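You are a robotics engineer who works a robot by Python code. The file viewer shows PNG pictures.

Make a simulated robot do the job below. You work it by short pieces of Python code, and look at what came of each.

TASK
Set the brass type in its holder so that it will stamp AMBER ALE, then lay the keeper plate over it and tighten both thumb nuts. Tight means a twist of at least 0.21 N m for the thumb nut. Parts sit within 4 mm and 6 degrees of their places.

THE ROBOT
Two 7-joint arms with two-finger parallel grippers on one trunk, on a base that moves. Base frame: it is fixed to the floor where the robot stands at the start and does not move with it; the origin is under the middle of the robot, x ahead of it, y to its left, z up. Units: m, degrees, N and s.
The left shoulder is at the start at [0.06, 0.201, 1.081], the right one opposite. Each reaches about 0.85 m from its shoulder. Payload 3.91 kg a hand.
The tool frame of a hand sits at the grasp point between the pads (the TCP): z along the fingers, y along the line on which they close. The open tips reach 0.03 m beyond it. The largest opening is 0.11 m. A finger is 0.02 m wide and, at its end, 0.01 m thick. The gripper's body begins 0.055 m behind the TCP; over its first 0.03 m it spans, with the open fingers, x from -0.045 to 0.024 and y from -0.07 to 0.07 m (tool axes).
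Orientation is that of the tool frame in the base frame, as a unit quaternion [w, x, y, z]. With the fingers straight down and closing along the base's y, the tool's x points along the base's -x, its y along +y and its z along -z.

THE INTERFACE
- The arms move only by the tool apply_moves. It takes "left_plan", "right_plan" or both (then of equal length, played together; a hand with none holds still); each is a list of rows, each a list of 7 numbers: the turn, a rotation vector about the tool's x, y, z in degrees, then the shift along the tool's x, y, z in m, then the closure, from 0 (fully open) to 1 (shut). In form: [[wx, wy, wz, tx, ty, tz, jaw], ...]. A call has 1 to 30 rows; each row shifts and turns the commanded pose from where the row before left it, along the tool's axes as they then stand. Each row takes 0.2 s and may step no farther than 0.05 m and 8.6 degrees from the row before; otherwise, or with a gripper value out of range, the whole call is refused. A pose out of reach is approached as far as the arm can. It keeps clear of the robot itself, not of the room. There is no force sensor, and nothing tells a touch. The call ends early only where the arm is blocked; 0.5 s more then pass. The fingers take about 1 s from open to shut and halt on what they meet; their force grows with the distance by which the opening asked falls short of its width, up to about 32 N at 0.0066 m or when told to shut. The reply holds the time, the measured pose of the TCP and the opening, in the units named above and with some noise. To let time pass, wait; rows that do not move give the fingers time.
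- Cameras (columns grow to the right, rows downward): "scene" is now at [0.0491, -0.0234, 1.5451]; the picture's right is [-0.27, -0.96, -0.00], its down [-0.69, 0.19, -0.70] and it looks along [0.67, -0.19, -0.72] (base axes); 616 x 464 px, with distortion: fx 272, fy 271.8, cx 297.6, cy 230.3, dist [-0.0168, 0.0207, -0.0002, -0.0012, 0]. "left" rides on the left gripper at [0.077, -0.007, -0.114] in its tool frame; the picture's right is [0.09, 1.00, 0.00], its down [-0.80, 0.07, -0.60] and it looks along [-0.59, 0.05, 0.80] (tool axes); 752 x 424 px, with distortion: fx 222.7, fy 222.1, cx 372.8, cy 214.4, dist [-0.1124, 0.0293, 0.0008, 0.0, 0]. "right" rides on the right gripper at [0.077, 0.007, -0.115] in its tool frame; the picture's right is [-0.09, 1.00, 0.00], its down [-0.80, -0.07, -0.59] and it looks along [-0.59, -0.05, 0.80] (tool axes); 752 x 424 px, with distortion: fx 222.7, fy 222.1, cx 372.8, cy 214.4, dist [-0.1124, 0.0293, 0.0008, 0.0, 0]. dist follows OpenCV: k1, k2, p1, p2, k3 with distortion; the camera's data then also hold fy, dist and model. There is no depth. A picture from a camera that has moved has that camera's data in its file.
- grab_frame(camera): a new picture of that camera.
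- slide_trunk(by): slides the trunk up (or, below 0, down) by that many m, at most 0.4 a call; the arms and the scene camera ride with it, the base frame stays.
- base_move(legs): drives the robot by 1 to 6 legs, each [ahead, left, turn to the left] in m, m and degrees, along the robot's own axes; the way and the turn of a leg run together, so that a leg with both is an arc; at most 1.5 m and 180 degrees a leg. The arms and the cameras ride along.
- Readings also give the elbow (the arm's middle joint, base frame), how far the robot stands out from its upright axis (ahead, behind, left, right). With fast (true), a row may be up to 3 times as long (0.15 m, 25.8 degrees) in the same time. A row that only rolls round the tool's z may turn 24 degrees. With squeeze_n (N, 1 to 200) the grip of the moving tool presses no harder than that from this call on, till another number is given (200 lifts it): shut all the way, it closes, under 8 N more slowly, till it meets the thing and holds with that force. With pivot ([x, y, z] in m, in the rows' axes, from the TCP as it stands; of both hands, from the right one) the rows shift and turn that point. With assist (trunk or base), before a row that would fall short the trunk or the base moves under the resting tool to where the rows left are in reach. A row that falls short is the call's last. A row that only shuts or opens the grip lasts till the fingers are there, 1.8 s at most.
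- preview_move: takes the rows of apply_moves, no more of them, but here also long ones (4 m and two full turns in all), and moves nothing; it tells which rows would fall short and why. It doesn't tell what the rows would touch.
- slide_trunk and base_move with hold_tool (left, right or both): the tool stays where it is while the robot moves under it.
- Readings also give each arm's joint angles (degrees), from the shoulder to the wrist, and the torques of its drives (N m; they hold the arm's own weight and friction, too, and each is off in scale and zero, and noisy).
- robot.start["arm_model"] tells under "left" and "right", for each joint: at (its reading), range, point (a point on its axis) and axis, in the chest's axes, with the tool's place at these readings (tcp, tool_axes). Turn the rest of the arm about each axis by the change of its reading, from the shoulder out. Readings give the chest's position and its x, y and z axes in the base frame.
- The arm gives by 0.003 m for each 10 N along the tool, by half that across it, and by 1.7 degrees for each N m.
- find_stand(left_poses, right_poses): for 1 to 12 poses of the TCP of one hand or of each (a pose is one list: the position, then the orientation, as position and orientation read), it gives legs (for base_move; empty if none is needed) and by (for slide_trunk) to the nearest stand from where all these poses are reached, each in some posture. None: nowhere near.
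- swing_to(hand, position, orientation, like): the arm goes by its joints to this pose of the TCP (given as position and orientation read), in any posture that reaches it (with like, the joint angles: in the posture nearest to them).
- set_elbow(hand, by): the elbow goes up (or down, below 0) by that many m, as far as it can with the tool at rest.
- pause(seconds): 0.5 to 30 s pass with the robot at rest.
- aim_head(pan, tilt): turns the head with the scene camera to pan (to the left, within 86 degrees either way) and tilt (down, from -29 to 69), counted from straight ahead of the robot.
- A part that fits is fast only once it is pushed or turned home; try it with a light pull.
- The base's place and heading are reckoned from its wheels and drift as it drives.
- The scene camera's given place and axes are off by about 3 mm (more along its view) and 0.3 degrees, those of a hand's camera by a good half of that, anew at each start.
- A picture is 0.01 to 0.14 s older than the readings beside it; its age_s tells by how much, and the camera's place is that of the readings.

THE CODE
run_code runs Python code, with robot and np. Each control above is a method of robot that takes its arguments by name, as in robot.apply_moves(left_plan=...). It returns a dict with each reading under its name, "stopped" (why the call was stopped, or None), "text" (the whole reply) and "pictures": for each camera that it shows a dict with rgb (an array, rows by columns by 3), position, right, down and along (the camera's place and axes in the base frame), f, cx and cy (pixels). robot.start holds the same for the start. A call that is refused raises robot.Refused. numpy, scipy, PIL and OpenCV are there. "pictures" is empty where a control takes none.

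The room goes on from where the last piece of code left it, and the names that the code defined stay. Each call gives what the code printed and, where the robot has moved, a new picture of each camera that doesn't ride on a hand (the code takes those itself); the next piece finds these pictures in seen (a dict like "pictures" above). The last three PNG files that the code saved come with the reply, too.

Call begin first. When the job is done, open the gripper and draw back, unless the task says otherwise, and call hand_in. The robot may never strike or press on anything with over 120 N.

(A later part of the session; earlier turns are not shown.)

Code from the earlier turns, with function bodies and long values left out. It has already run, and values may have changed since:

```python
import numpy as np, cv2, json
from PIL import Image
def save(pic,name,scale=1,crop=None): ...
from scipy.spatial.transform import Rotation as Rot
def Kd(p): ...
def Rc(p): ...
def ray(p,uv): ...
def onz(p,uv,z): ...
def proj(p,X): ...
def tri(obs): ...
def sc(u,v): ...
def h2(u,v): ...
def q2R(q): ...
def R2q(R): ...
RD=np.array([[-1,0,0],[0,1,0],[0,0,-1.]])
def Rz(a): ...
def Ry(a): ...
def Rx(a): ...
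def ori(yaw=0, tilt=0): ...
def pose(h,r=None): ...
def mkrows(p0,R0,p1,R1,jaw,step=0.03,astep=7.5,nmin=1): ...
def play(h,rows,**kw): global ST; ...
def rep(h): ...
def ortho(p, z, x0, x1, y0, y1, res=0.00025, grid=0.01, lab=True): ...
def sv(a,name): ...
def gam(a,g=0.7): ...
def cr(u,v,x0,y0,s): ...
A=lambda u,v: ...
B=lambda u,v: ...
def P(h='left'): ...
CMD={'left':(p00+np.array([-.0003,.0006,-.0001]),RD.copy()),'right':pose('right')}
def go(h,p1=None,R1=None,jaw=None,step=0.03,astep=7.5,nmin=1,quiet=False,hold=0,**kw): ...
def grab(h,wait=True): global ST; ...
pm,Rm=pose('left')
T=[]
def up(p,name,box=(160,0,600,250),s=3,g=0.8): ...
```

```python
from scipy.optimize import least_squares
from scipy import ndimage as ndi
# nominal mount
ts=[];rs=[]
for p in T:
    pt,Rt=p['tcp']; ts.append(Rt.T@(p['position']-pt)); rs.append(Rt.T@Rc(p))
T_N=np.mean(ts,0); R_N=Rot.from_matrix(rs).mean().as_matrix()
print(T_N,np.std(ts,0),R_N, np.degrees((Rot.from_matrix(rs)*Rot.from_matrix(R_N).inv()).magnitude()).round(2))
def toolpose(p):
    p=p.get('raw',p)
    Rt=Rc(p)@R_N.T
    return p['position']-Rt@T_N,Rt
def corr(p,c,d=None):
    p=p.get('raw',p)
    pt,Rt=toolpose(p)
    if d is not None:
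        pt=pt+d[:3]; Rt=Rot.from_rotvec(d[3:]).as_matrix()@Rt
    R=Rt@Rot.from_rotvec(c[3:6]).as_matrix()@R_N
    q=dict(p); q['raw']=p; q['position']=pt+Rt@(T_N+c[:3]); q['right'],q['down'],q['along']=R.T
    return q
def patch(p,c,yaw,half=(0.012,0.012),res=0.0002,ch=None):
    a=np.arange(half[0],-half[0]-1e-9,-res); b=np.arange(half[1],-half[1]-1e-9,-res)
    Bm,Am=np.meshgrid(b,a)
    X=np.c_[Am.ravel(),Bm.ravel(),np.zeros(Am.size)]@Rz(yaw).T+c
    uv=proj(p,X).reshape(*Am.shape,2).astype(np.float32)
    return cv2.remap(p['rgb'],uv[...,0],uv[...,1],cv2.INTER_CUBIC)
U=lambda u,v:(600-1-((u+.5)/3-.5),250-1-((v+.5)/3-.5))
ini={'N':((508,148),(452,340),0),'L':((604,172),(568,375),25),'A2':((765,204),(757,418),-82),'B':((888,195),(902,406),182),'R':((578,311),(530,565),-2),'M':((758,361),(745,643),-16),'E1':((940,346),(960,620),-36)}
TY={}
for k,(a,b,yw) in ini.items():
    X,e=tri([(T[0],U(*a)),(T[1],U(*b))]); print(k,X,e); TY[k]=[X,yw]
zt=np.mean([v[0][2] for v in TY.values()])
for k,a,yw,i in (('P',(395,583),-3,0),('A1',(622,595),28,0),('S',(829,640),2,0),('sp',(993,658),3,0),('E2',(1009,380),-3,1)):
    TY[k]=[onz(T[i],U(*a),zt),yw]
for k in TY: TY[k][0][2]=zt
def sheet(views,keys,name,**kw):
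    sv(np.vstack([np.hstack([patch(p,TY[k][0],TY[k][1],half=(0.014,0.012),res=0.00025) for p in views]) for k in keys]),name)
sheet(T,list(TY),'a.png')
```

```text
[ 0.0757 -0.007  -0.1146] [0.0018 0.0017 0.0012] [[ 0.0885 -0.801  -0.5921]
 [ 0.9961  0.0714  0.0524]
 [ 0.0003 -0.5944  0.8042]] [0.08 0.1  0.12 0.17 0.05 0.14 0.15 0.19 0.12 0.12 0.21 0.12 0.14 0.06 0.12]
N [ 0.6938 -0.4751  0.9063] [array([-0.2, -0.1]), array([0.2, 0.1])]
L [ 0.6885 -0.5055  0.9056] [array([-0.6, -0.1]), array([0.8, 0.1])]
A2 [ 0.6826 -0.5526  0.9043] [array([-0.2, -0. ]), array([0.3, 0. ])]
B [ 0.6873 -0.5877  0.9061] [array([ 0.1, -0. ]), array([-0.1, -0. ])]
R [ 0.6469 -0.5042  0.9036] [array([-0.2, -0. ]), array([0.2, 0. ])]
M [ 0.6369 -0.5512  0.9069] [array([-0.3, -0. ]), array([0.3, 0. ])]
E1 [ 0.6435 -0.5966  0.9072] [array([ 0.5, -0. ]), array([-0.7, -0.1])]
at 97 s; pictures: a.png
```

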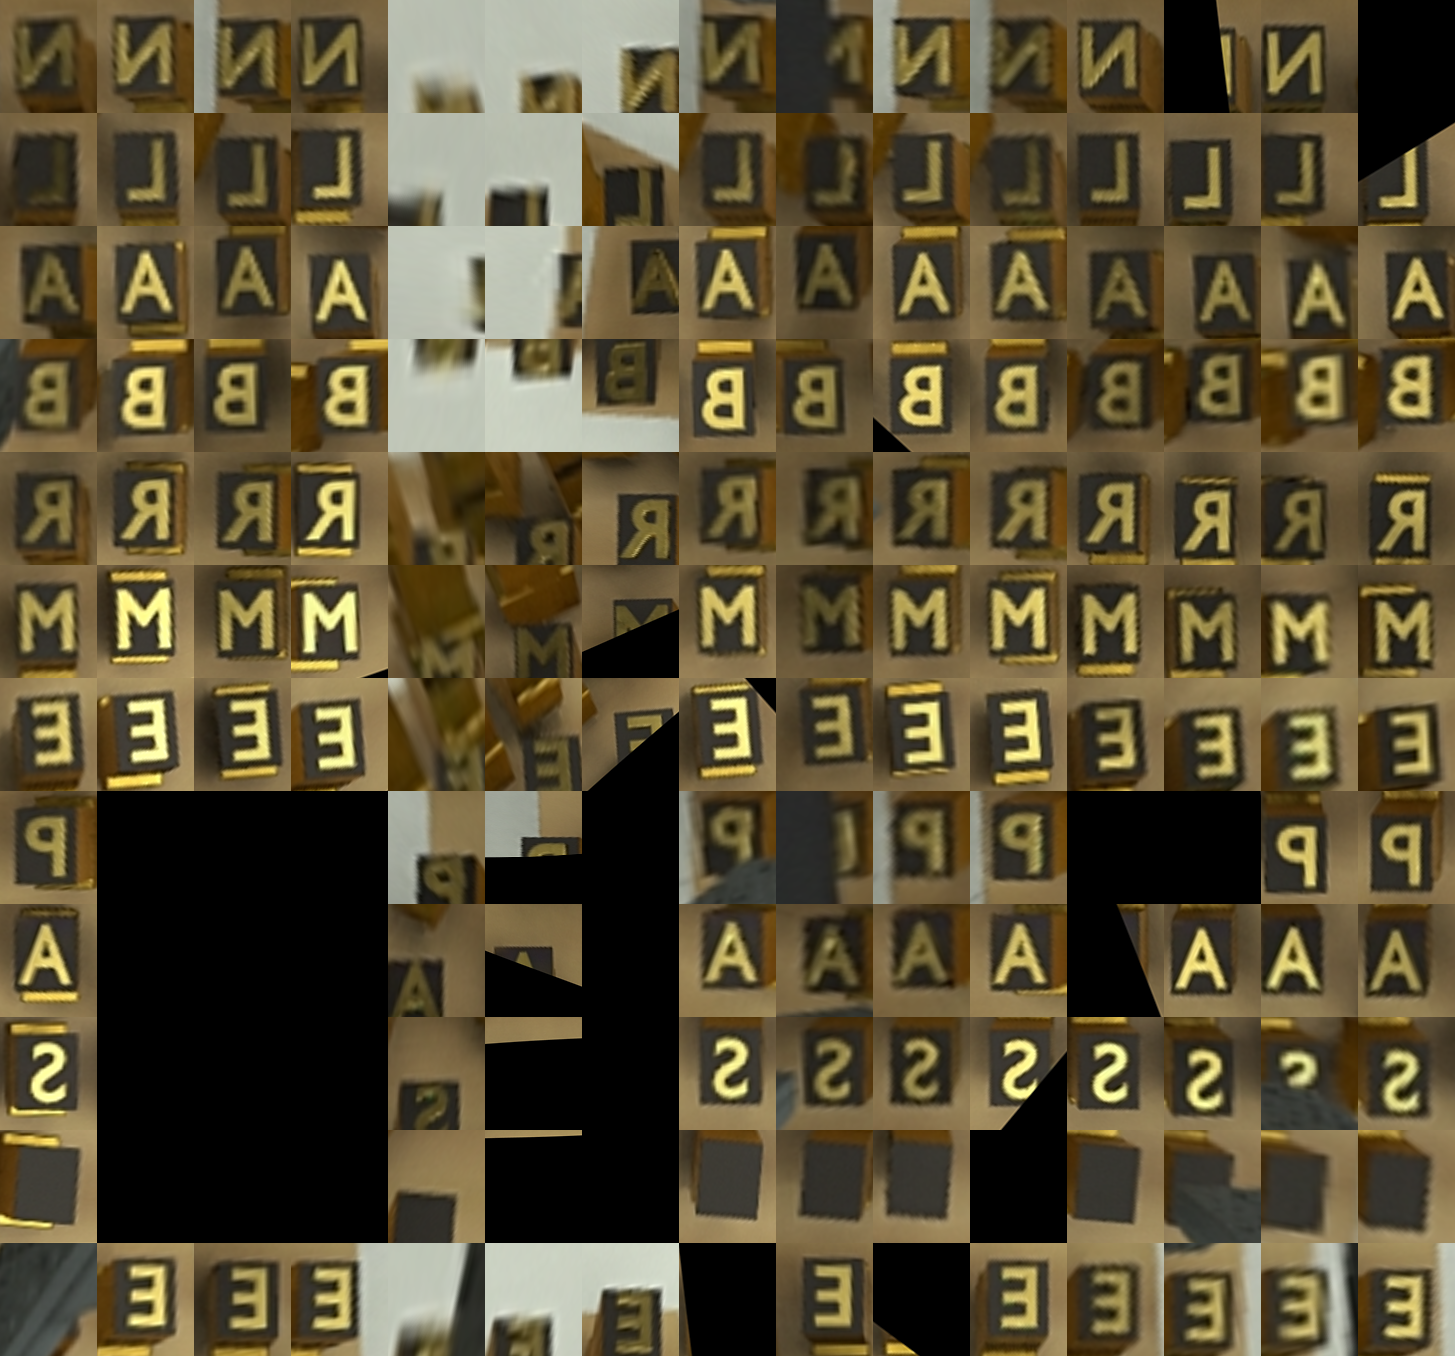

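```python
for p in T:
    pt,Rt=p['tcp']; Rt2=Rc(p)@R_N.T
    print(np.round(Rot.from_matrix(Rt@RD.T).as_euler('ZYX',degrees=True)),pt,'tool',np.round(1000*(Rt.T@(p['position']-pt)),1),'world',np.round(1000*(p['position']-pt-Rt2@np.array([.077,-.007,-.114])),1),np.round(Rot.from_matrix(Rt2@Rt.T).as_rotvec(degrees=True),2))
Am=np.vstack([np.c_[Rc(p)@R_N.T,np.eye(3)] for p in T]); bm=np.hstack([p['position']-p['tcp'][0] for p in T])
s=np.linalg.lstsq(Am,bm,rcond=None)[0]; print(s,np.round((Am@s-bm)*1000,2).reshape(-1,3))
print(robot.start['pictures'].keys())
```

```text
[-0. -0.  0.] [ 0.6629 -0.5281  0.9581] tool [  72.7   -7.5 -116.8] world [ 4.2 -0.7  2.7] [-0.05  0.04 -0.04]
[-0. -0.  0.] [ 0.7238 -0.5297  0.96  ] tool [  74.8   -7.3 -114.7] world [ 2.1 -0.4  0.6] [-0.08  0.06  0.02]
[-0. -0.  0.] [ 0.7219 -0.5796  0.9602] tool [  73.3   -6.7 -114.7] world [3.5 0.1 0.6] [-0.1   0.07 -0.02]
[-0. -0.  0.] [ 0.7229 -0.4789  0.96  ] tool [  75.    -7.7 -114.2] world [ 2.3 -0.8  0.4] [-0.03 -0.16 -0.04]
[  0. -40.  -0.] [ 0.6003 -0.5418  0.9484] tool [  74.3   -5.5 -115.1] world [1.3 1.5 2.5] [-0.03  0.03 -0.02]
[  0. -40.  -0.] [ 0.6701 -0.5496  0.9507] tool [  75.8   -7.1 -111.7] world [ 2.4 -0.2 -0.8] [ 0.09 -0.09 -0.06]
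[  0. -40.  -0.] [ 0.7205 -0.5702  0.9498] tool [  74.4   -7.2 -112.9] world [ 2.8 -0.4  1.1] [-0.   -0.14 -0.05]
[90. -0. -0.] [ 0.6402 -0.5008  0.9551] tool [  77.6   -9.2 -114. ] world [ 2.  -0.8 -0.2] [-0.13  0.    0.14]
[90. -0. -0.] [ 0.6413 -0.5596  0.9531] tool [  78.3   -9.5 -115.2] world [ 2.3 -1.2  1.2] [0.04 0.02 0.11]
[135.  -0.   0.] [ 0.6004 -0.5403  0.9537] tool [  79.1   -8.2 -114.8] world [ 2.4 -0.6  0.8] [-0.06  0.02 -0.1 ]
[45. -0. -0.] [ 0.6792 -0.5203  0.9546] tool [  74.4   -9.4 -114.5] world [3.2 0.5 0.5] [0.12 0.1  0.15]
[-45.  -0.   0.] [ 0.6801 -0.581   0.9537] tool [  74.9   -3.  -115.5] world [4.1 1.2 1.4] [-0.02  0.08 -0.08]
[-90.   0.   0.] [ 0.6408 -0.591   0.9548] tool [  76.7   -5.7 -113.9] world [ 1.6 -0.3 -0.1] [ 0.03 -0.12  0.06]
[-90.   0.   0.] [ 0.6403 -0.5402  0.9546] tool [  77.6   -5.5 -115.8] world [1.6 0.5 1.8] [-0.03 -0.03  0.04]
[-130.    0.    0.] [ 0.6005 -0.5705  0.9541] tool [  76.4   -5.3 -115.7] world [ 0.9 -1.4  1.6] [ 0.03 -0.02 -0.11]
[ 0.0768 -0.0069 -0.1146  0.0024 -0.0003  0.0003] [[-1.54  0.53 -1.8 ]
 [ 0.6   0.31  0.33]
 [-0.87 -0.21  0.35]
 [ 0.37  0.63  0.59]
 [ 0.84 -1.6  -1.53]
 [-0.26  0.08  1.73]
 [-0.59  0.23 -0.17]
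 [ 0.32  0.83  1.15]
 [ 0.02  1.18 -0.28]
 [-0.21  0.44  0.18]
 [-0.66 -0.47  0.44]
 [-1.39 -1.53 -0.49]
 [ 0.95 -0.25  1.07]
 [ 0.94 -1.04 -0.9 ]
 [ 1.49  0.86 -0.69]]
dict_keys(['scene', 'right', 'left'])
at 97 s; pictures: none, as the robot has not moved
```

```python
def feat(p):
    p=p.get('raw',p)
    if 'feat' not in p:
        a=p['rgb'].astype(np.float32); p['feat']=a
    return p['feat']
def lum(a): return a.astype(np.float32)@np.array([.45,.5,.05],np.float32)
# templates from best views
for k in TY:
    pass
# re-initialise at z=0.896
z0=0.896
ref={'N':3,'L':3,'A2':1,'B':2,'R':3,'M':1,'E1':2,'P':0,'A1':0,'S':0,'sp':0,'E2':2}
TM={}
for k in TY:
    p=T[ref[k]]; 
    src=T[0] if k in('P','A1','S','sp') else T[1]
    TY[k][0]=onz(src,proj(src,TY[k][0]),z0)
sheet(T,list(TY),'a.png')
```

```text
at 97 s; pictures: a.png
```

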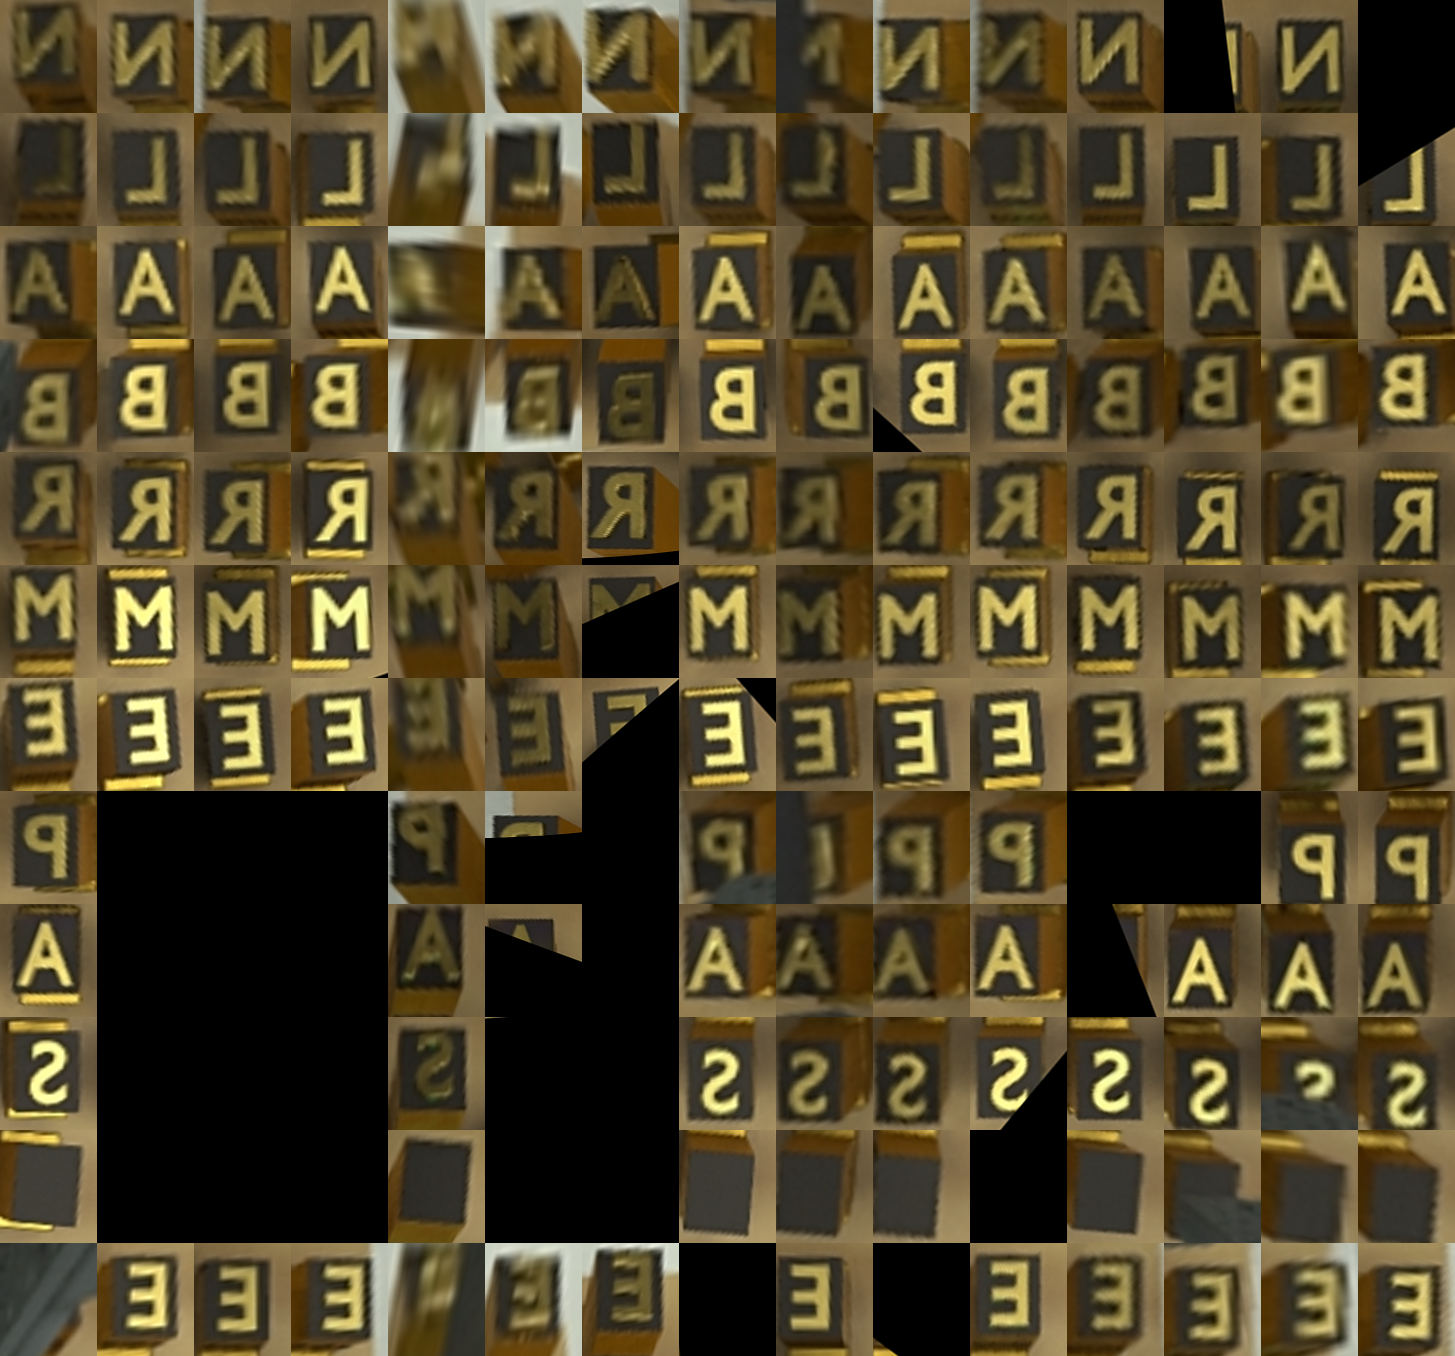

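```python
def faceF(p):
    p=p.get('raw',p)
    if 'F' not in p:
        a=p['rgb'].astype(np.float32)
        p['F']=np.clip(a[...,0],0,125)+0.6*np.clip(a[...,0]-a[...,2],0,60)
    return p['F']
def samp(F,uv):
    uv=uv.astype(np.float32); sh=uv.shape[:-1]; uv=uv.reshape(-1,2)
    return ndi.map_coordinates(F,[uv[:,1],uv[:,0]],order=1,mode='nearest').reshape(sh)
def rect_pts(a,b,d):
    s=np.linspace(-.85,.85,14)
    return np.r_[np.c_[np.full(14,a+d),s*b],np.c_[np.full(14,-a-d),s*b],np.c_[s*a,np.full(14,b+d)],np.c_[s*a,np.full(14,-b-d)]]
def fitface(p,c,yaw,a=0.010,b=0.008,rng=0.003,yr=6,d=0.0005):
    F=faceF(p); Pi=rect_pts(a,b,-d); Po=rect_pts(a,b,d)
    best=(np.array(c,float),yaw,0)
    for rg,st,yrg,yst in ((rng,0.0004,yr,2.),(0.0005,0.0001,1.5 if yr else 0,.5)):
        c0,y0,_=best; g=np.arange(-rg,rg+1e-9,st); G=np.array(np.meshgrid(g,g)).reshape(2,-1).T; bs=-1e9
        for yw in y0+np.arange(-yrg,yrg+1e-9,yst):
            R2=Rz(yw)[:2,:2]; vals=[]
            for Q in (Po,Pi):
                X=(Q@R2.T)[None]+G[:,None]+c0[:2]
                X=np.concatenate([X,np.full(X.shape[:2]+(1,),c0[2])],2)
                vals.append(samp(F,proj(p,X.reshape(-1,3))).reshape(len(G),-1))
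            s=(vals[0]-vals[1]).mean(1); i=s.argmax()
            if s[i]>bs: bs=s[i]; best=(np.r_[c0[:2]+G[i],c0[2]],yw,bs)
    return best
for k in TY:
    src=T[0] if k in('P','A1','S','sp') else T[1]
    TY[k][0]=onz(src,proj(src,TY[k][0]),0.8985)
def inview(p,c,m=14):
    uv=proj(p,c+np.array([[.012,.012,0],[-.012,.012,0],[.012,-.012,0],[-.012,-.012,0]]))
    return (uv[:,1].min()>1) and uv[:,1].max()<235 and uv[:,0].min()>5 and uv[:,0].max()<745
bad={('N',8),('P',7),('P',8),('S',13),('sp',12),('E2',0),('B',0),('S',10),('L',0),('L',8)}
OB=[]
for k in TY:
    for i,p in enumerate(T):
        if (k,i) in bad or not inview(p,TY[k][0]): continue
        v=TY[k][0]-p['position']
        if -v[2]/np.linalg.norm(v)<0.5: continue
        c,yw,s=fitface(p,*TY[k],rng=0.0036)
        OB.append((k,i,proj(p,c),yw,s,c))
for k in TY:
    o=[x for x in OB if x[0]==k]
    print(k,[(x[1],round(x[3],1),int(x[4])) for x in o])
for aa in (.0095,.00975,.010,.01025,.0105):
    print(aa,[round(np.mean([fitface(T[x[1]],x[5],x[3],aa,bb,rng=0.0004,yr=0)[2] for x in OB[::5]]),1) for bb in (.00725,.0075,.00775,.008,.00825)])
```

```text
N [(0, np.float64(1.5), 21), (1, np.float64(0.5), 25), (2, np.float64(-0.5), 26), (3, np.float64(-0.5), 24), (6, np.float64(-1.0), 24), (7, np.float64(-0.5), 25), (9, np.float64(1.0), 29), (10, np.float64(0.5), 21), (11, np.float64(0.5), 35), (13, np.float64(0.5), 31)]
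L [(1, np.float64(27.0), 35), (2, np.float64(26.5), 34), (3, np.float64(27.0), 39), (6, np.float64(25.5), 54), (7, np.float64(25.5), 34), (9, np.float64(26.0), 38), (10, np.float64(25.5), 29), (11, np.float64(25.5), 40), (12, np.float64(26.5), 40), (13, np.float64(26.0), 39)]
A2 [(0, np.float64(-80.0), 37), (1, np.float64(-81.0), 43), (2, np.float64(-80.0), 39), (3, np.float64(-80.5), 36), (5, np.float64(-81.0), 43), (6, np.float64(-80.5), 63), (7, np.float64(-80.0), 48), (8, np.float64(-80.5), 33), (9, np.float64(-80.0), 44), (10, np.float64(-80.5), 43), (11, np.float64(-81.0), 30), (12, np.float64(-80.5), 32), (13, np.float64(-79.5), 25), (14, np.float64(-80.0), 40)]
B [(1, np.float64(183.0), 35), (2, np.float64(182.0), 29), (3, np.float64(183.5), 30), (5, np.float64(183.5), 29), (6, np.float64(183.0), 52), (7, np.float64(183.5), 48), (8, np.float64(183.0), 38), (10, np.float64(183.5), 39), (11, np.float64(183.5), 26), (12, np.float64(180.5), 31), (13, np.float64(181.0), 17), (14, np.float64(182.0), 33)]
R [(0, np.float64(-3.5), 31), (1, np.float64(-2.0), 52), (2, np.float64(-2.5), 48), (3, np.float64(-3.0), 43), (5, np.float64(-2.0), 34), (7, np.float64(-5.0), 26), (8, np.float64(-2.5), 26), (9, np.float64(-3.0), 41), (10, np.float64(-2.5), 36), (11, np.float64(-2.5), 42), (12, np.float64(-2.5), 57), (13, np.float64(-3.0), 36), (14, np.float64(-3.0), 57)]
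M [(0, np.float64(-13.0), 23), (1, np.float64(-15.0), 30), (2, np.float64(-14.0), 36), (3, np.float64(-15.5), 39), (5, np.float64(-15.0), 42), (7, np.float64(-15.0), 36), (8, np.float64(-14.5), 20), (9, np.float64(-13.5), 26), (10, np.float64(-14.5), 36), (11, np.float64(-15.5), 31), (12, np.float64(-15.0), 35), (13, np.float64(-16.5), 28), (14, np.float64(-14.0), 35)]
E1 [(0, np.float64(-30.5), 39), (1, np.float64(-31.5), 50), (2, np.float64(-31.5), 42), (3, np.float64(-31.0), 53), (5, np.float64(-32.0), 48), (8, np.float64(-31.0), 38), (9, np.float64(-31.0), 41), (10, np.float64(-31.5), 52), (11, np.float64(-32.0), 40), (12, np.float64(-31.5), 33), (13, np.float64(-31.5), 25), (14, np.float64(-32.0), 40)]
P [(0, np.float64(-3.0), 51), (4, np.float64(-3.0), 48), (10, np.float64(-3.5), 46), (13, np.float64(-3.5), 52), (14, np.float64(-3.0), 58)]
A1 [(0, np.float64(27.5), 48), (4, np.float64(29.0), 49), (7, np.float64(28.0), 38), (8, np.float64(28.5), 32), (9, np.float64(28.5), 34), (10, np.float64(29.5), 51), (12, np.float64(28.5), 46), (13, np.float64(28.0), 40), (14, np.float64(28.0), 42)]
S [(0, np.float64(2.5), 48), (4, np.float64(2.5), 53), (7, np.float64(2.5), 48), (8, np.float64(3.0), 37), (9, np.float64(2.5), 42), (11, np.float64(1.5), 47), (12, np.float64(1.0), 39), (14, np.float64(1.0), 31)]
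sp [(0, np.float64(-1.5), 53), (4, np.float64(-2.0), 56), (8, np.float64(-1.5), 43), (9, np.float64(-1.0), 42), (11, np.float64(-2.0), 50), (13, np.float64(-1.0), 30), (14, np.float64(-2.0), 33)]
E2 [(1, np.float64(-3.0), 41), (2, np.float64(-3.0), 40), (3, np.float64(-3.5), 38), (6, np.float64(-2.5), 47), (8, np.float64(-3.5), 40), (10, np.float64(-3.0), 47), (11, np.float64(-2.5), 31), (12, np.float64(-2.5), 32), (14, np.float64(-4.0), 37)]
0.0095 [np.float32(29.2), np.float32(31.5), np.float32(34.0), np.float32(35.1), np.float32(33.9)]
0.00975 [np.float32(31.9), np.float32(34.1), np.float32(36.5), np.float32(37.5), np.float32(36.3)]
0.01 [np.float32(32.5), np.float32(34.6), np.float32(37.0), np.float32(38.0), np.float32(36.7)]
0.01025 [np.float32(31.1), np.float32(33.3), np.float32(35.7), np.float32(36.7), np.float32(35.4)]
0.0105 [np.float32(28.5), np.float32(30.8), np.float32(33.2), np.float32(34.2), np.float32(32.9)]
at 97 s; pictures: none, as the robot has not moved
```

```python
keys=list(TY)
T_N=np.array([.0768,-.0069,-.1146])
def base_pose(p,src):
    pt,Rt=toolpose(p)
    if src=='tcp': pt=p.get('raw',p)['tcp'][0]
    return pt,Rt
def mk(p,pt,Rt,c):
    R=Rt@Rot.from_rotvec(c[3:6]).as_matrix()@R_N
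    q=dict(p.get('raw',p)); q['raw']=p.get('raw',p); q['position']=pt+Rt@(T_N+c[:3]); q['right'],q['down'],q['along']=R.T; q['tool']=(pt,Rt)
    return q
def BA(src,sp,sr):
    n=len(keys);m=len(T); BP=[base_pose(p,src) for p in T]
    def un(x): return x[:2*n].reshape(n,2),x[2*n],x[2*n+1:2*n+7],x[2*n+7:].reshape(m,6)
    def res(x):
        xy,z,c,D=un(x); r=[]
        V=[mk(p,b[0]+d[:3],Rot.from_rotvec(d[3:]).as_matrix()@b[1],c) for p,b,d in zip(T,BP,D)]
        for i in range(m):
            o=[q for q in OB if q[1]==i]
            if o: r.append(((proj(V[i],[[*xy[keys.index(q[0])],z] for q in o])-np.array([q[2] for q in o]))/0.25).ravel())
        r+= [c[:3]/0.002,c[3:]/0.003,(D[:,:3]/sp).ravel(),(D[:,3:]/sr).ravel()]
        return np.concatenate(r)
    x0=np.r_[np.array([TY[k][0][:2] for k in keys]).ravel(),0.8985,np.zeros(6+6*m)]
    s=least_squares(res,x0,loss='soft_l1',x_scale=0.001)
    xy,z,c,D=un(s.x); r=s.fun[:2*len(OB)]*0.25
    print(src,'cost',round(s.cost,1),'px rms',r.std().round(3),'z',z.round(4),'c',(c[:3]*1000).round(2),np.degrees(c[3:]).round(2),'D rms',(D[:,:3].std(0)*1000).round(2),np.degrees(D[:,3:].std(0)).round(3))
    return xy,z,c,D
o1=BA('cam',0.001,0.002); o2=BA('tcp',0.001,0.002)
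print(np.c_[o1[3][:,:3]*1000,np.degrees(o1[3][:,3:]),o2[3][:,:3]*1000,np.degrees(o2[3][:,3:])].round(2))
```

```text
cam cost 141.2 px rms 0.682 z 0.8967 c [1.23 1.56 1.4 ] [ 0.2  -0.14  0.12] D rms [0.65 0.58 0.61] [0.037 0.026 0.041]
tcp cost 139.4 px rms 0.682 z 0.8964 c [1.05 1.53 2.18] [ 0.19 -0.15  0.15] D rms [0.46 0.52 0.53] [0.033 0.026 0.041]
[[-1.74  0.39 -0.86 -0.02  0.    0.03  0.02 -0.17  0.84 -0.03 -0.01  0.04]
 [-0.09  0.35 -0.16  0.03  0.02  0.05 -0.75 -0.   -0.48  0.02  0.02  0.05]
 [ 0.32 -0.34  0.3   0.02 -0.01 -0.03  1.09  0.04 -0.03  0.02 -0.02 -0.03]
 [ 0.18  0.44  0.15  0.    0.02  0.1  -0.24 -0.47 -0.38  0.    0.02  0.1 ]
 [ 0.59 -0.5  -0.81  0.02 -0.01  0.01  0.17  1.12  0.73  0.03 -0.    0.02]
 [ 0.27 -0.85  0.95 -0.   -0.02 -0.01  0.35 -0.88 -0.56 -0.   -0.02 -0.01]
 [-0.3  -0.15 -0.11  0.1   0.   -0.04 -0.01 -0.23  0.16  0.09  0.   -0.04]
 [-0.46  1.15  0.05  0.02  0.02 -0.01 -0.75  0.27 -1.06  0.02  0.02 -0.01]
 [-0.15  0.16 -0.2  -0.   -0.   -0.02 -0.17 -0.75  0.05 -0.01 -0.   -0.02]
 [-0.17  0.03  0.66  0.   -0.05  0.02  0.12 -0.36  0.47 -0.   -0.05  0.02]
 [-0.3  -0.33  0.65 -0.02 -0.02 -0.07  0.35  0.18  0.22 -0.02 -0.04 -0.07]
 [-0.9  -0.9   0.04 -0.08  0.07 -0.03  0.58  0.62  0.52 -0.05  0.04 -0.03]
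 [ 0.68 -0.24  0.56 -0.04  0.01  0.04 -0.06 -0.03 -0.46 -0.04  0.02  0.03]
 [ 0.59  0.01 -1.35 -0.   -0.02 -0.02 -0.11  0.73 -0.51  0.01 -0.01 -0.01]
 [ 0.8   1.1  -0.27 -0.01  0.04 -0.02 -0.45  0.1   0.38 -0.01  0.04 -0.02]]
at 97 s; pictures: none, as the robot has not moved
```

```python
WOFF=np.array([.0024,-.0003,.0003])
def base_pose(p,src='avg'):
    pt,Rt=toolpose(p); pt=pt-WOFF
    p2=p.get('raw',p)['tcp'][0]
    return (p2 if src=='tcp' else pt if src=='cam' else (pt+p2)/2),Rt
for it in range(2):
    xy,z,c,D=BA('avg',0.0005,0.002)
    V=[mk(p,base_pose(p)[0]+d[:3],Rot.from_rotvec(d[3:]).as_matrix()@base_pose(p)[1],c) for p,d in zip(T,D)]
    for k,q in zip(keys,xy): TY[k]=[np.r_[q,z],float(np.median([o[3] for o in OB if o[0]==k]))]
    OB2=[]
    for o in OB:
        cc,yw,s=fitface(V[o[1]],*TY[o[0]],rng=0.0008,yr=2)
        OB2.append((o[0],o[1],proj(V[o[1]],cc),yw,s,cc))
    OB=OB2
xy,z,c,D=BA('avg',0.0005,0.002); CAL=c.copy()
for k,q in zip(keys,xy): TY[k]=[np.r_[q,z],float(np.median([o[3] for o in OB if o[0]==k]))]; print(k,TY[k])
V=[mk(p,base_pose(p)[0]+d[:3],Rot.from_rotvec(d[3:]).as_matrix()@base_pose(p)[1],c) for p,d in zip(T,D)]
def cal(p):
    return mk(p,*base_pose(p),CAL)
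def locate_tray(p,ks=None):
    q=cal(p); obs=[]
    for k in (ks or TY):
        if inview(q,TY[k][0]):
            cc,yw,s=fitface(q,*TY[k],rng=0.0016,yr=0)
            if s>22: obs.append((TY[k][0],proj(q,cc)))
    pt,Rt=q['tool']
    def res(d): return np.r_[((proj(mk(p,pt+d[:3],Rot.from_rotvec(d[3:]).as_matrix()@Rt,CAL),[o[0] for o in obs])-[o[1] for o in obs])/.2).ravel(),d[:3]/.002,d[3:]/.0006]
    d=least_squares(res,np.zeros(6),loss='soft_l1',x_scale=.001).x
    return pt+d[:3],len(obs)
go('left',[0.64,-0.57,0.955],ori(-90,0))
p0=CMD['left'][0].copy()
for d in [(0,0),(1,0),(2,0),(3,0),(4,0),(3,0),(2,0),(1,0),(0,0),(0,1),(0,2),(0,3),(0,4),(0,3),(0,2),(0,1),(0,0)]:
    go('left',p0+np.array([d[0],d[1],0])*0.0005,quiet=True)
    g=grab('left'); pv,n=locate_tray(g)
    print(np.array(d)*.5,'vis',((pv-p0)*1000).round(2),'tcp',((g['tcp'][0]-p0)*1000).round(1),'cam',((base_pose(g,'cam')[0]-p0)*1000).round(1),n)
```

```text
avg cost 143.0 px rms 0.682 z 0.8961 c [1.17 1.51 2.34] [ 0.18 -0.14  0.09] D rms [0.35 0.35 0.32] [0.041 0.031 0.04 ]
avg cost 46.3 px rms 0.155 z 0.8961 c [1.19 1.49 2.41] [ 0.17 -0.16  0.09] D rms [0.35 0.35 0.31] [0.039 0.033 0.04 ]
avg cost 43.1 px rms 0.148 z 0.8961 c [1.23 1.48 2.42] [ 0.17 -0.17  0.08] D rms [0.36 0.34 0.3 ] [0.035 0.035 0.043]
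N [array([ 0.693 , -0.4709,  0.8961]), 0.25]
L [array([ 0.6868, -0.5029,  0.8961]), 26.0]
A2 [array([ 0.6805, -0.5516,  0.8961]), -80.25]
B [array([ 0.686 , -0.5886,  0.8961]), 183.0]
R [array([ 0.6436, -0.5011,  0.8961]), -3.0]
M [array([ 0.6341, -0.55  ,  0.8961]), -15.0]
E1 [array([ 0.6405, -0.5979,  0.8961]), -31.5]
P [array([ 0.5769, -0.4707,  0.8961]), -3.5]
A1 [array([ 0.581 , -0.5204,  0.8961]), 28.0]
S [array([ 0.575 , -0.5667,  0.8961]), 2.25]
sp [array([ 0.5736, -0.6018,  0.8961]), -1.5]
E2 [array([ 0.6943, -0.6171,  0.8961]), -3.0]
left p [ 0.6411 -0.5708  0.9537] ypr [-89.5  -0.1   0.1] w 0.1099 q [-13.5, 55.4, 19.6, 74.7, -37.6, 66.4, -43.3] t 98.7
    err mm [ 1.1 -0.8 -1.3] deg 0.5
[0. 0.] vis [ 0.68 -0.89 -0.88] tcp [ 0.7 -0.6 -1.2] cam [ 0.4 -0.6 -0.4] 10
[0.5 0. ] vis [ 1.12 -0.4  -1.22] tcp [ 1.3 -0.7 -0.8] cam [ 0.9 -0.1 -0.8] 10
[1. 0.] vis [ 1.07 -0.39 -1.19] tcp [ 1.3 -0.7 -0.8] cam [ 0.8 -0.1 -0.8] 10
[1.5 0. ] vis [ 2.25 -0.38 -1.17] tcp [ 1.3  0.4 -0.8] cam [ 2.3 -1.1 -1.4] 10
[2. 0.] vis [ 2.2  -0.37 -0.94] tcp [ 1.3  0.5 -0.8] cam [ 2.3 -1.1 -1.3] 10
[1.5 0. ] vis [ 2.25 -0.38 -1.18] tcp [ 1.3  0.5 -0.8] cam [ 2.3 -1.1 -1.4] 10
[1. 0.] vis [ 1.32 -0.77 -0.77] tcp [ 1.6 -1.4 -1.3] cam [ 1.2 -0.5  0. ] 10
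[0.5 0. ] vis [ 1.32 -0.78 -0.88] tcp [ 1.6 -1.4 -1.3] cam [ 1.2 -0.5 -0.1] 10
[0. 0.] vis [ 0.68 -0.12 -0.5 ] tcp [ 0.5  0.3 -1.1] cam [-0.   0.4  1. ] 10
[0.  0.5] vis [ 0.67 -0.14 -0.55] tcp [ 0.5  0.3 -1.2] cam [-0.   0.4  1. ] 10
[0. 1.] vis [ 0.26  0.85 -1.01] tcp [ 0.6  0.5 -1.4] cam [-0.   1.1  0.3] 10
[0.  1.5] vis [ 0.25  0.82 -0.93] tcp [ 0.6  0.5 -1.4] cam [-0.   1.1  0.3] 10
[0. 2.] vis [ 0.53  1.15 -0.53] tcp [-0.4  1.4  0. ] cam [0.3 1.4 0.6] 10
[0.  1.5] vis [ 0.5   1.15 -0.46] tcp [-0.4  1.4  0. ] cam [0.3 1.4 0.6] 10
[0. 1.] vis [ 0.52  1.14 -0.54] tcp [-0.4  1.4  0. ] cam [0.3 1.3 0.6] 10
[0.  0.5] vis [ 0.53  0.44 -0.34] tcp [ 0.9  0.8 -1.1] cam [0.3 0.6 0.8] 10
[0. 0.] vis [ 0.54 -0.22 -1.17] tcp [ 0.9  0.6 -1.3] cam [-0.2  0.1 -1.4] 10
at 114 s; pictures: scene
```

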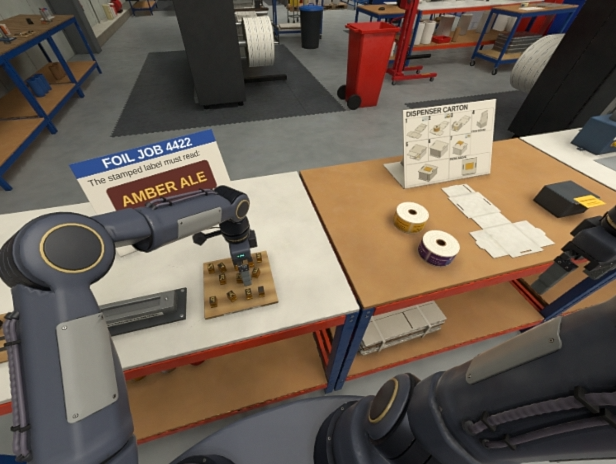

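```python
CMD['left']=(CMD['left'][0]+np.array([.0004,-.00045,-.00085]),Rz(0.25)@CMD['left'][1])
def jw(w): return float(np.clip(1-w/0.11,0,1))
def overlay(p,segs,box,s=8,flip=True,g=0.75,col=(255,0,0),pts=None):
    a=gam(cv2.resize(p['rgb'][box[1]:box[3],box[0]:box[2]],None,fx=s,fy=s,interpolation=cv2.INTER_CUBIC),g).copy()
    for sg in segs:
        P0,P1=np.array(sg[0]),np.array(sg[1]); cc=sg[2] if len(sg)>2 else col
        uv=proj(p,P0+np.linspace(0,1,12)[:,None]*(P1-P0)); uv=((uv-box[:2]+.5)*s-.5)
        if np.abs(uv).max()<2e4: cv2.polylines(a,[np.round(uv*16).astype(np.int32)],False,cc,1,cv2.LINE_AA,4)
    return np.ascontiguousarray(a[::-1,::-1]) if flip else a
def boxsegs(c,R,lo,hi):
    import itertools
    Cn=[np.array(v) for v in itertools.product(*zip(lo,hi))]
    return [(c+R@a,c+R@b) for i,a in enumerate(Cn) for b in Cn[i+1:] if (np.abs(a-b)>1e-9).sum()==1]
go('left',[0.52,-0.45,0.97],ori(-90,0),quiet=True)
FG=[];ims=[]
for w in (0.06,0.03,0.02,0.0):
    go('left',jaw=jw(w),quiet=True); g=cal(grab('left')); FG.append(g); pt,Rt=g['tool']; print(g['w'])
    w=g['w']; segs=[]
    for sgn in (1,-1):
        y=sgn*w/2
        segs+=[(pt+Rt@[.01,y,.03],pt+Rt@[-.01,y,.03]),(pt+Rt@[.01,y,.03],pt+Rt@[.01,y,0]),(pt+Rt@[-.01,y,.03],pt+Rt@[-.01,y,0]),(pt+Rt@[.01,y,.03],pt+Rt@[.01,y+sgn*.01,.03])]
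    ims.append(overlay(g,segs,(300,150,450,260),5))
sv(np.vstack([np.hstack(ims[:2]),np.hstack(ims[2:])]),'a.png')
def tysegs(c,yaw,h=0.022,hf=0.008,af=0.013):
    return boxsegs(c,Rz(yaw),(-.01,-.008,-(h-hf)),(.01,.008,0))+boxsegs(c,Rz(yaw),(-af,-.008,-h),(af,.008,-(h-hf)))
# side profile of A2: rectify on its side face
def planeview(p,o,ex,ey,a0,a1,b0,b1,res=0.00005,grid=0.002):
    a=np.arange(a0,a1,res); b=np.arange(b1,b0,-res); Am,Bm=np.meshgrid(a,b)
    uv=proj(p,o+Am.reshape(-1,1)*ex+Bm.reshape(-1,1)*ey).reshape(*Am.shape,2).astype(np.float32)
    im=gam(cv2.remap(p['rgb'],uv[...,0],uv[...,1],cv2.INTER_CUBIC),.75).copy()
    for x in np.arange(np.ceil(a0/grid)*grid,a1,grid):
        u=int(round((x-a0)/res)); cv2.putText(im,'%d'%round(x*1000),(u-8,12),0,0.35,(255,0,0),1)
        for y in np.arange(np.ceil(b0/grid)*grid,b1,grid):
            v=int(round((b1-y)/res)); cv2.circle(im,(u,v),1,(0,0,255),-1); cv2.putText(im,'%d'%round(y*1000),(0,v+4),0,0.35,(255,0,0),1)
    return im
c,yw=TY['A2']; R=Rz(yw)
sv(np.hstack([planeview(V[i],c+R@[0,-.008,0],R[:,0],np.array([0,0,1.]),-.018,.018,-.03,.004) for i in (5,6)]),'b.png')
```

```text
0.0604
0.0305
0.0207
0.0
at 122 s; pictures: scene, a.png, b.png
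```

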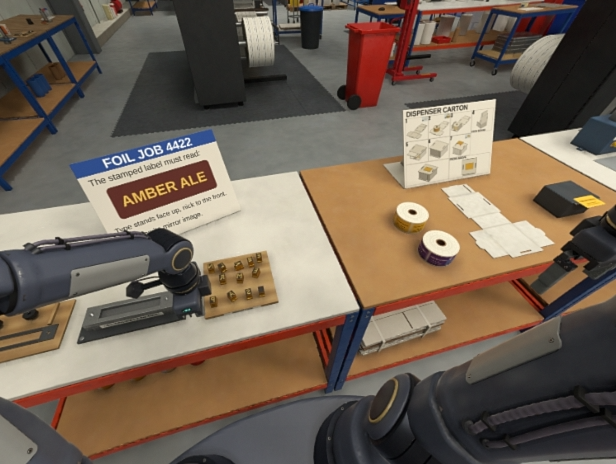

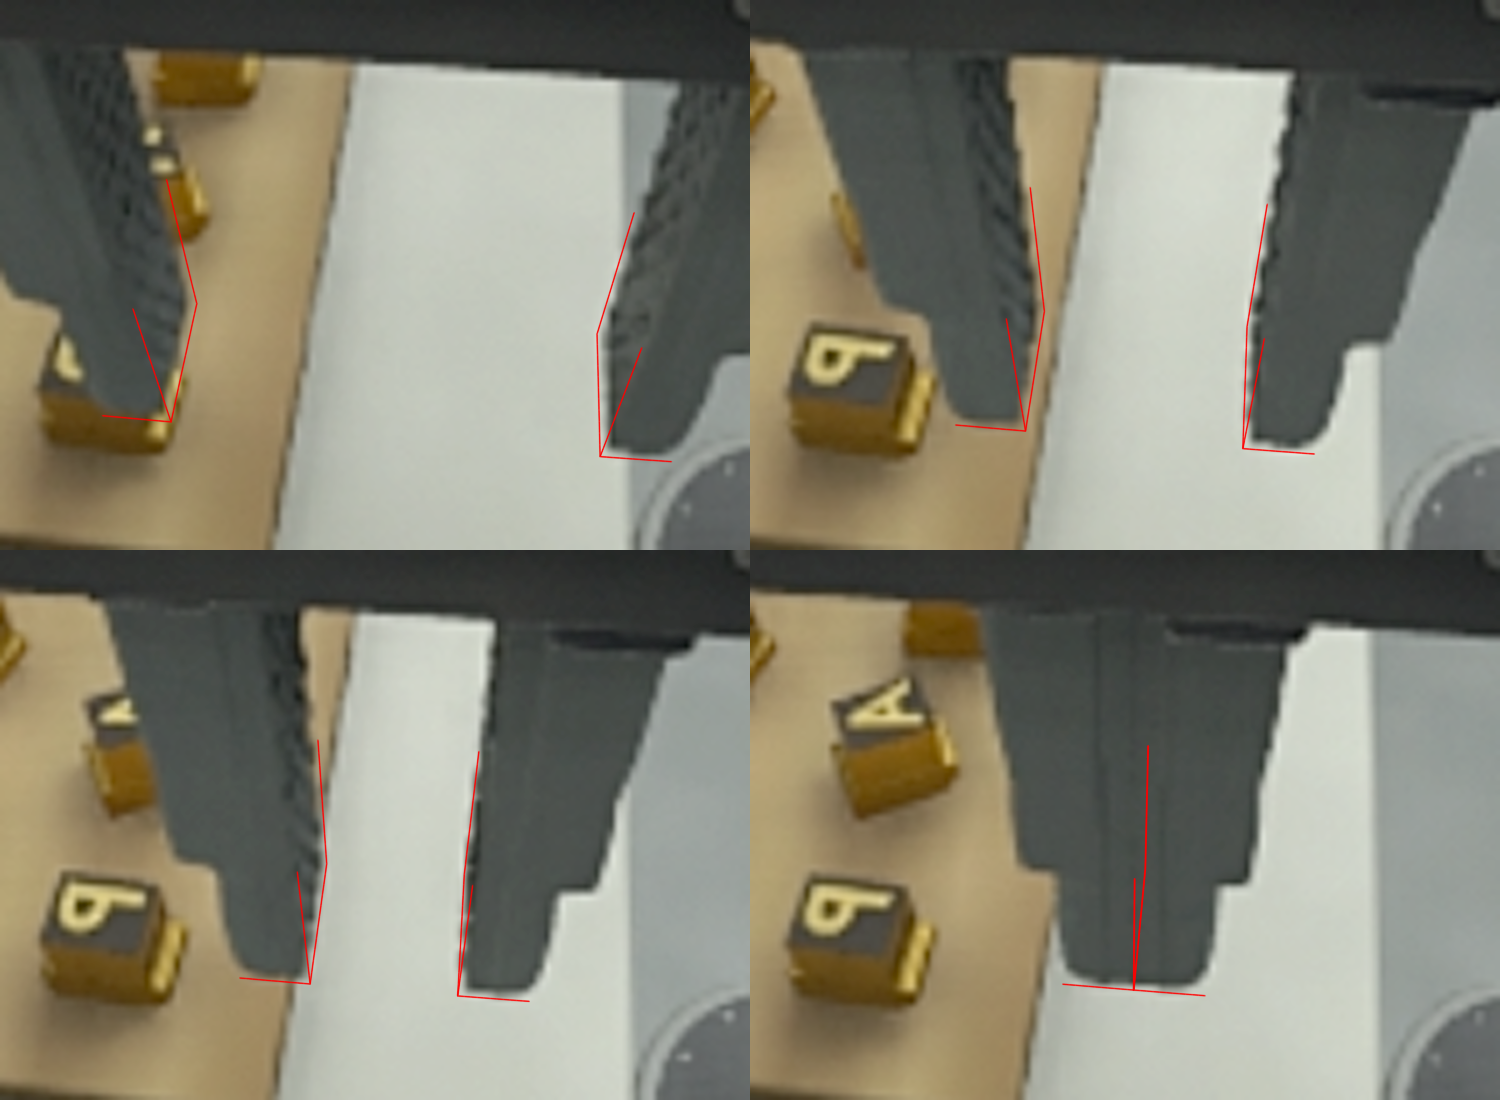

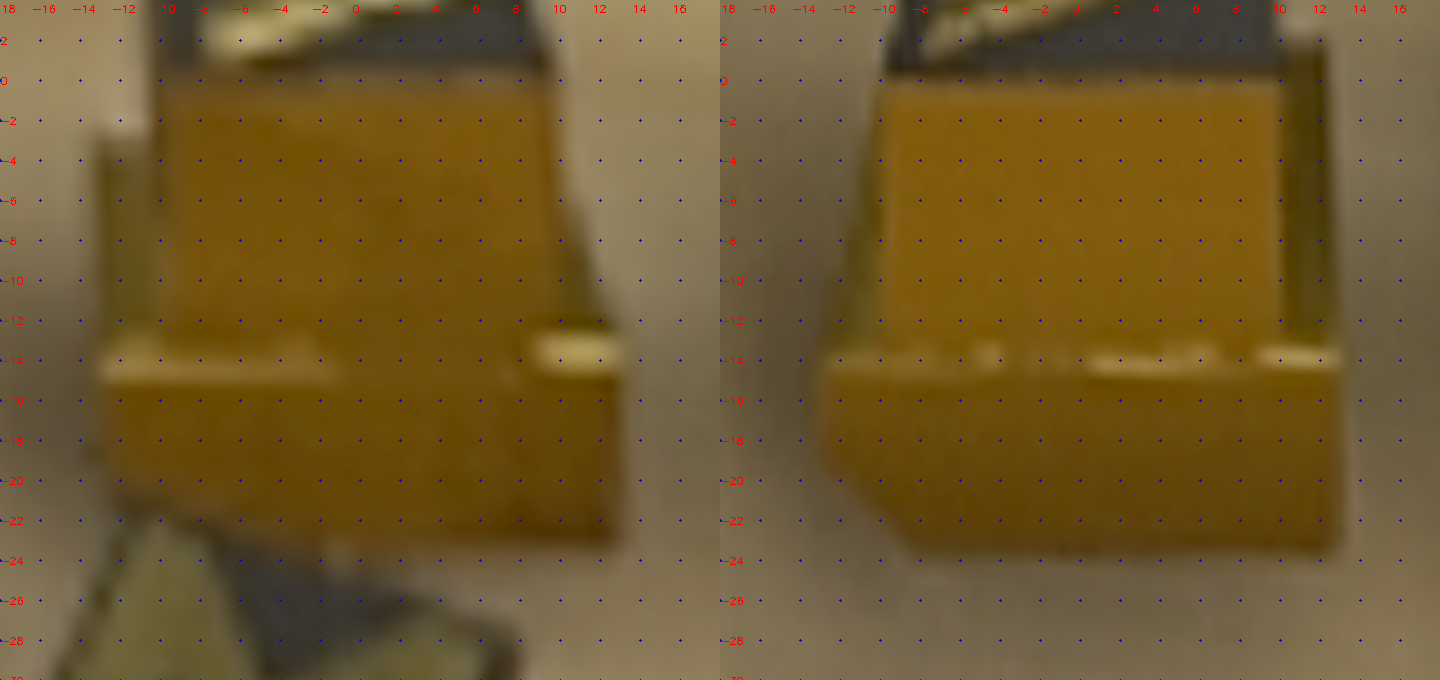

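```python
HV=[]
go('left',[0.56,-0.33,0.97],ori(-90,0),jaw=jw(0.11),quiet=True)
for p,o in (([0.615,-0.37,0.96],ori(-90,0)),([0.615,-0.30,0.96],ori(-90,0)),([0.65,-0.29,0.96],ori(-45,0)),([0.67,-0.30,0.955],ori(0,0)),([0.67,-0.23,0.955],ori(0,0)),([0.65,-0.23,0.96],ori(45,0)),([0.615,-0.19,0.96],ori(90,0)),([0.615,-0.26,0.96],ori(90,0)),([0.62,-0.26,0.98],ori(0,0)),([0.63,-0.26,0.955],ori(0,-35))):
    go('left',p,o,quiet=True); HV.append(cal(grab('left')))
rep('left')
sv(np.vstack([gam(ortho(HV[i],0.896,0.575,0.655,-0.39,-0.13,0.0002),.8) for i in (3,4)]),'a.png')
sv(np.vstack([gam(ortho(HV[i],0.896,0.575,0.655,-0.39,-0.13,0.0002),.8) for i in (0,1)]),'b.png')
sv(np.vstack([gam(ortho(HV[i],0.896,0.575,0.655,-0.39,-0.13,0.0002),.8) for i in (6,9)]),'c.png')
```

```text
left p [ 0.6298 -0.2603  0.9543] ypr [ -0.  -35.2   0.1] w 0.11 q [2.7, 25.5, -14.1, 112.8, -34.5, 3.7, 14.0] t 143.2
at 143 s; pictures: scene, a.png, b.png, c.png
```

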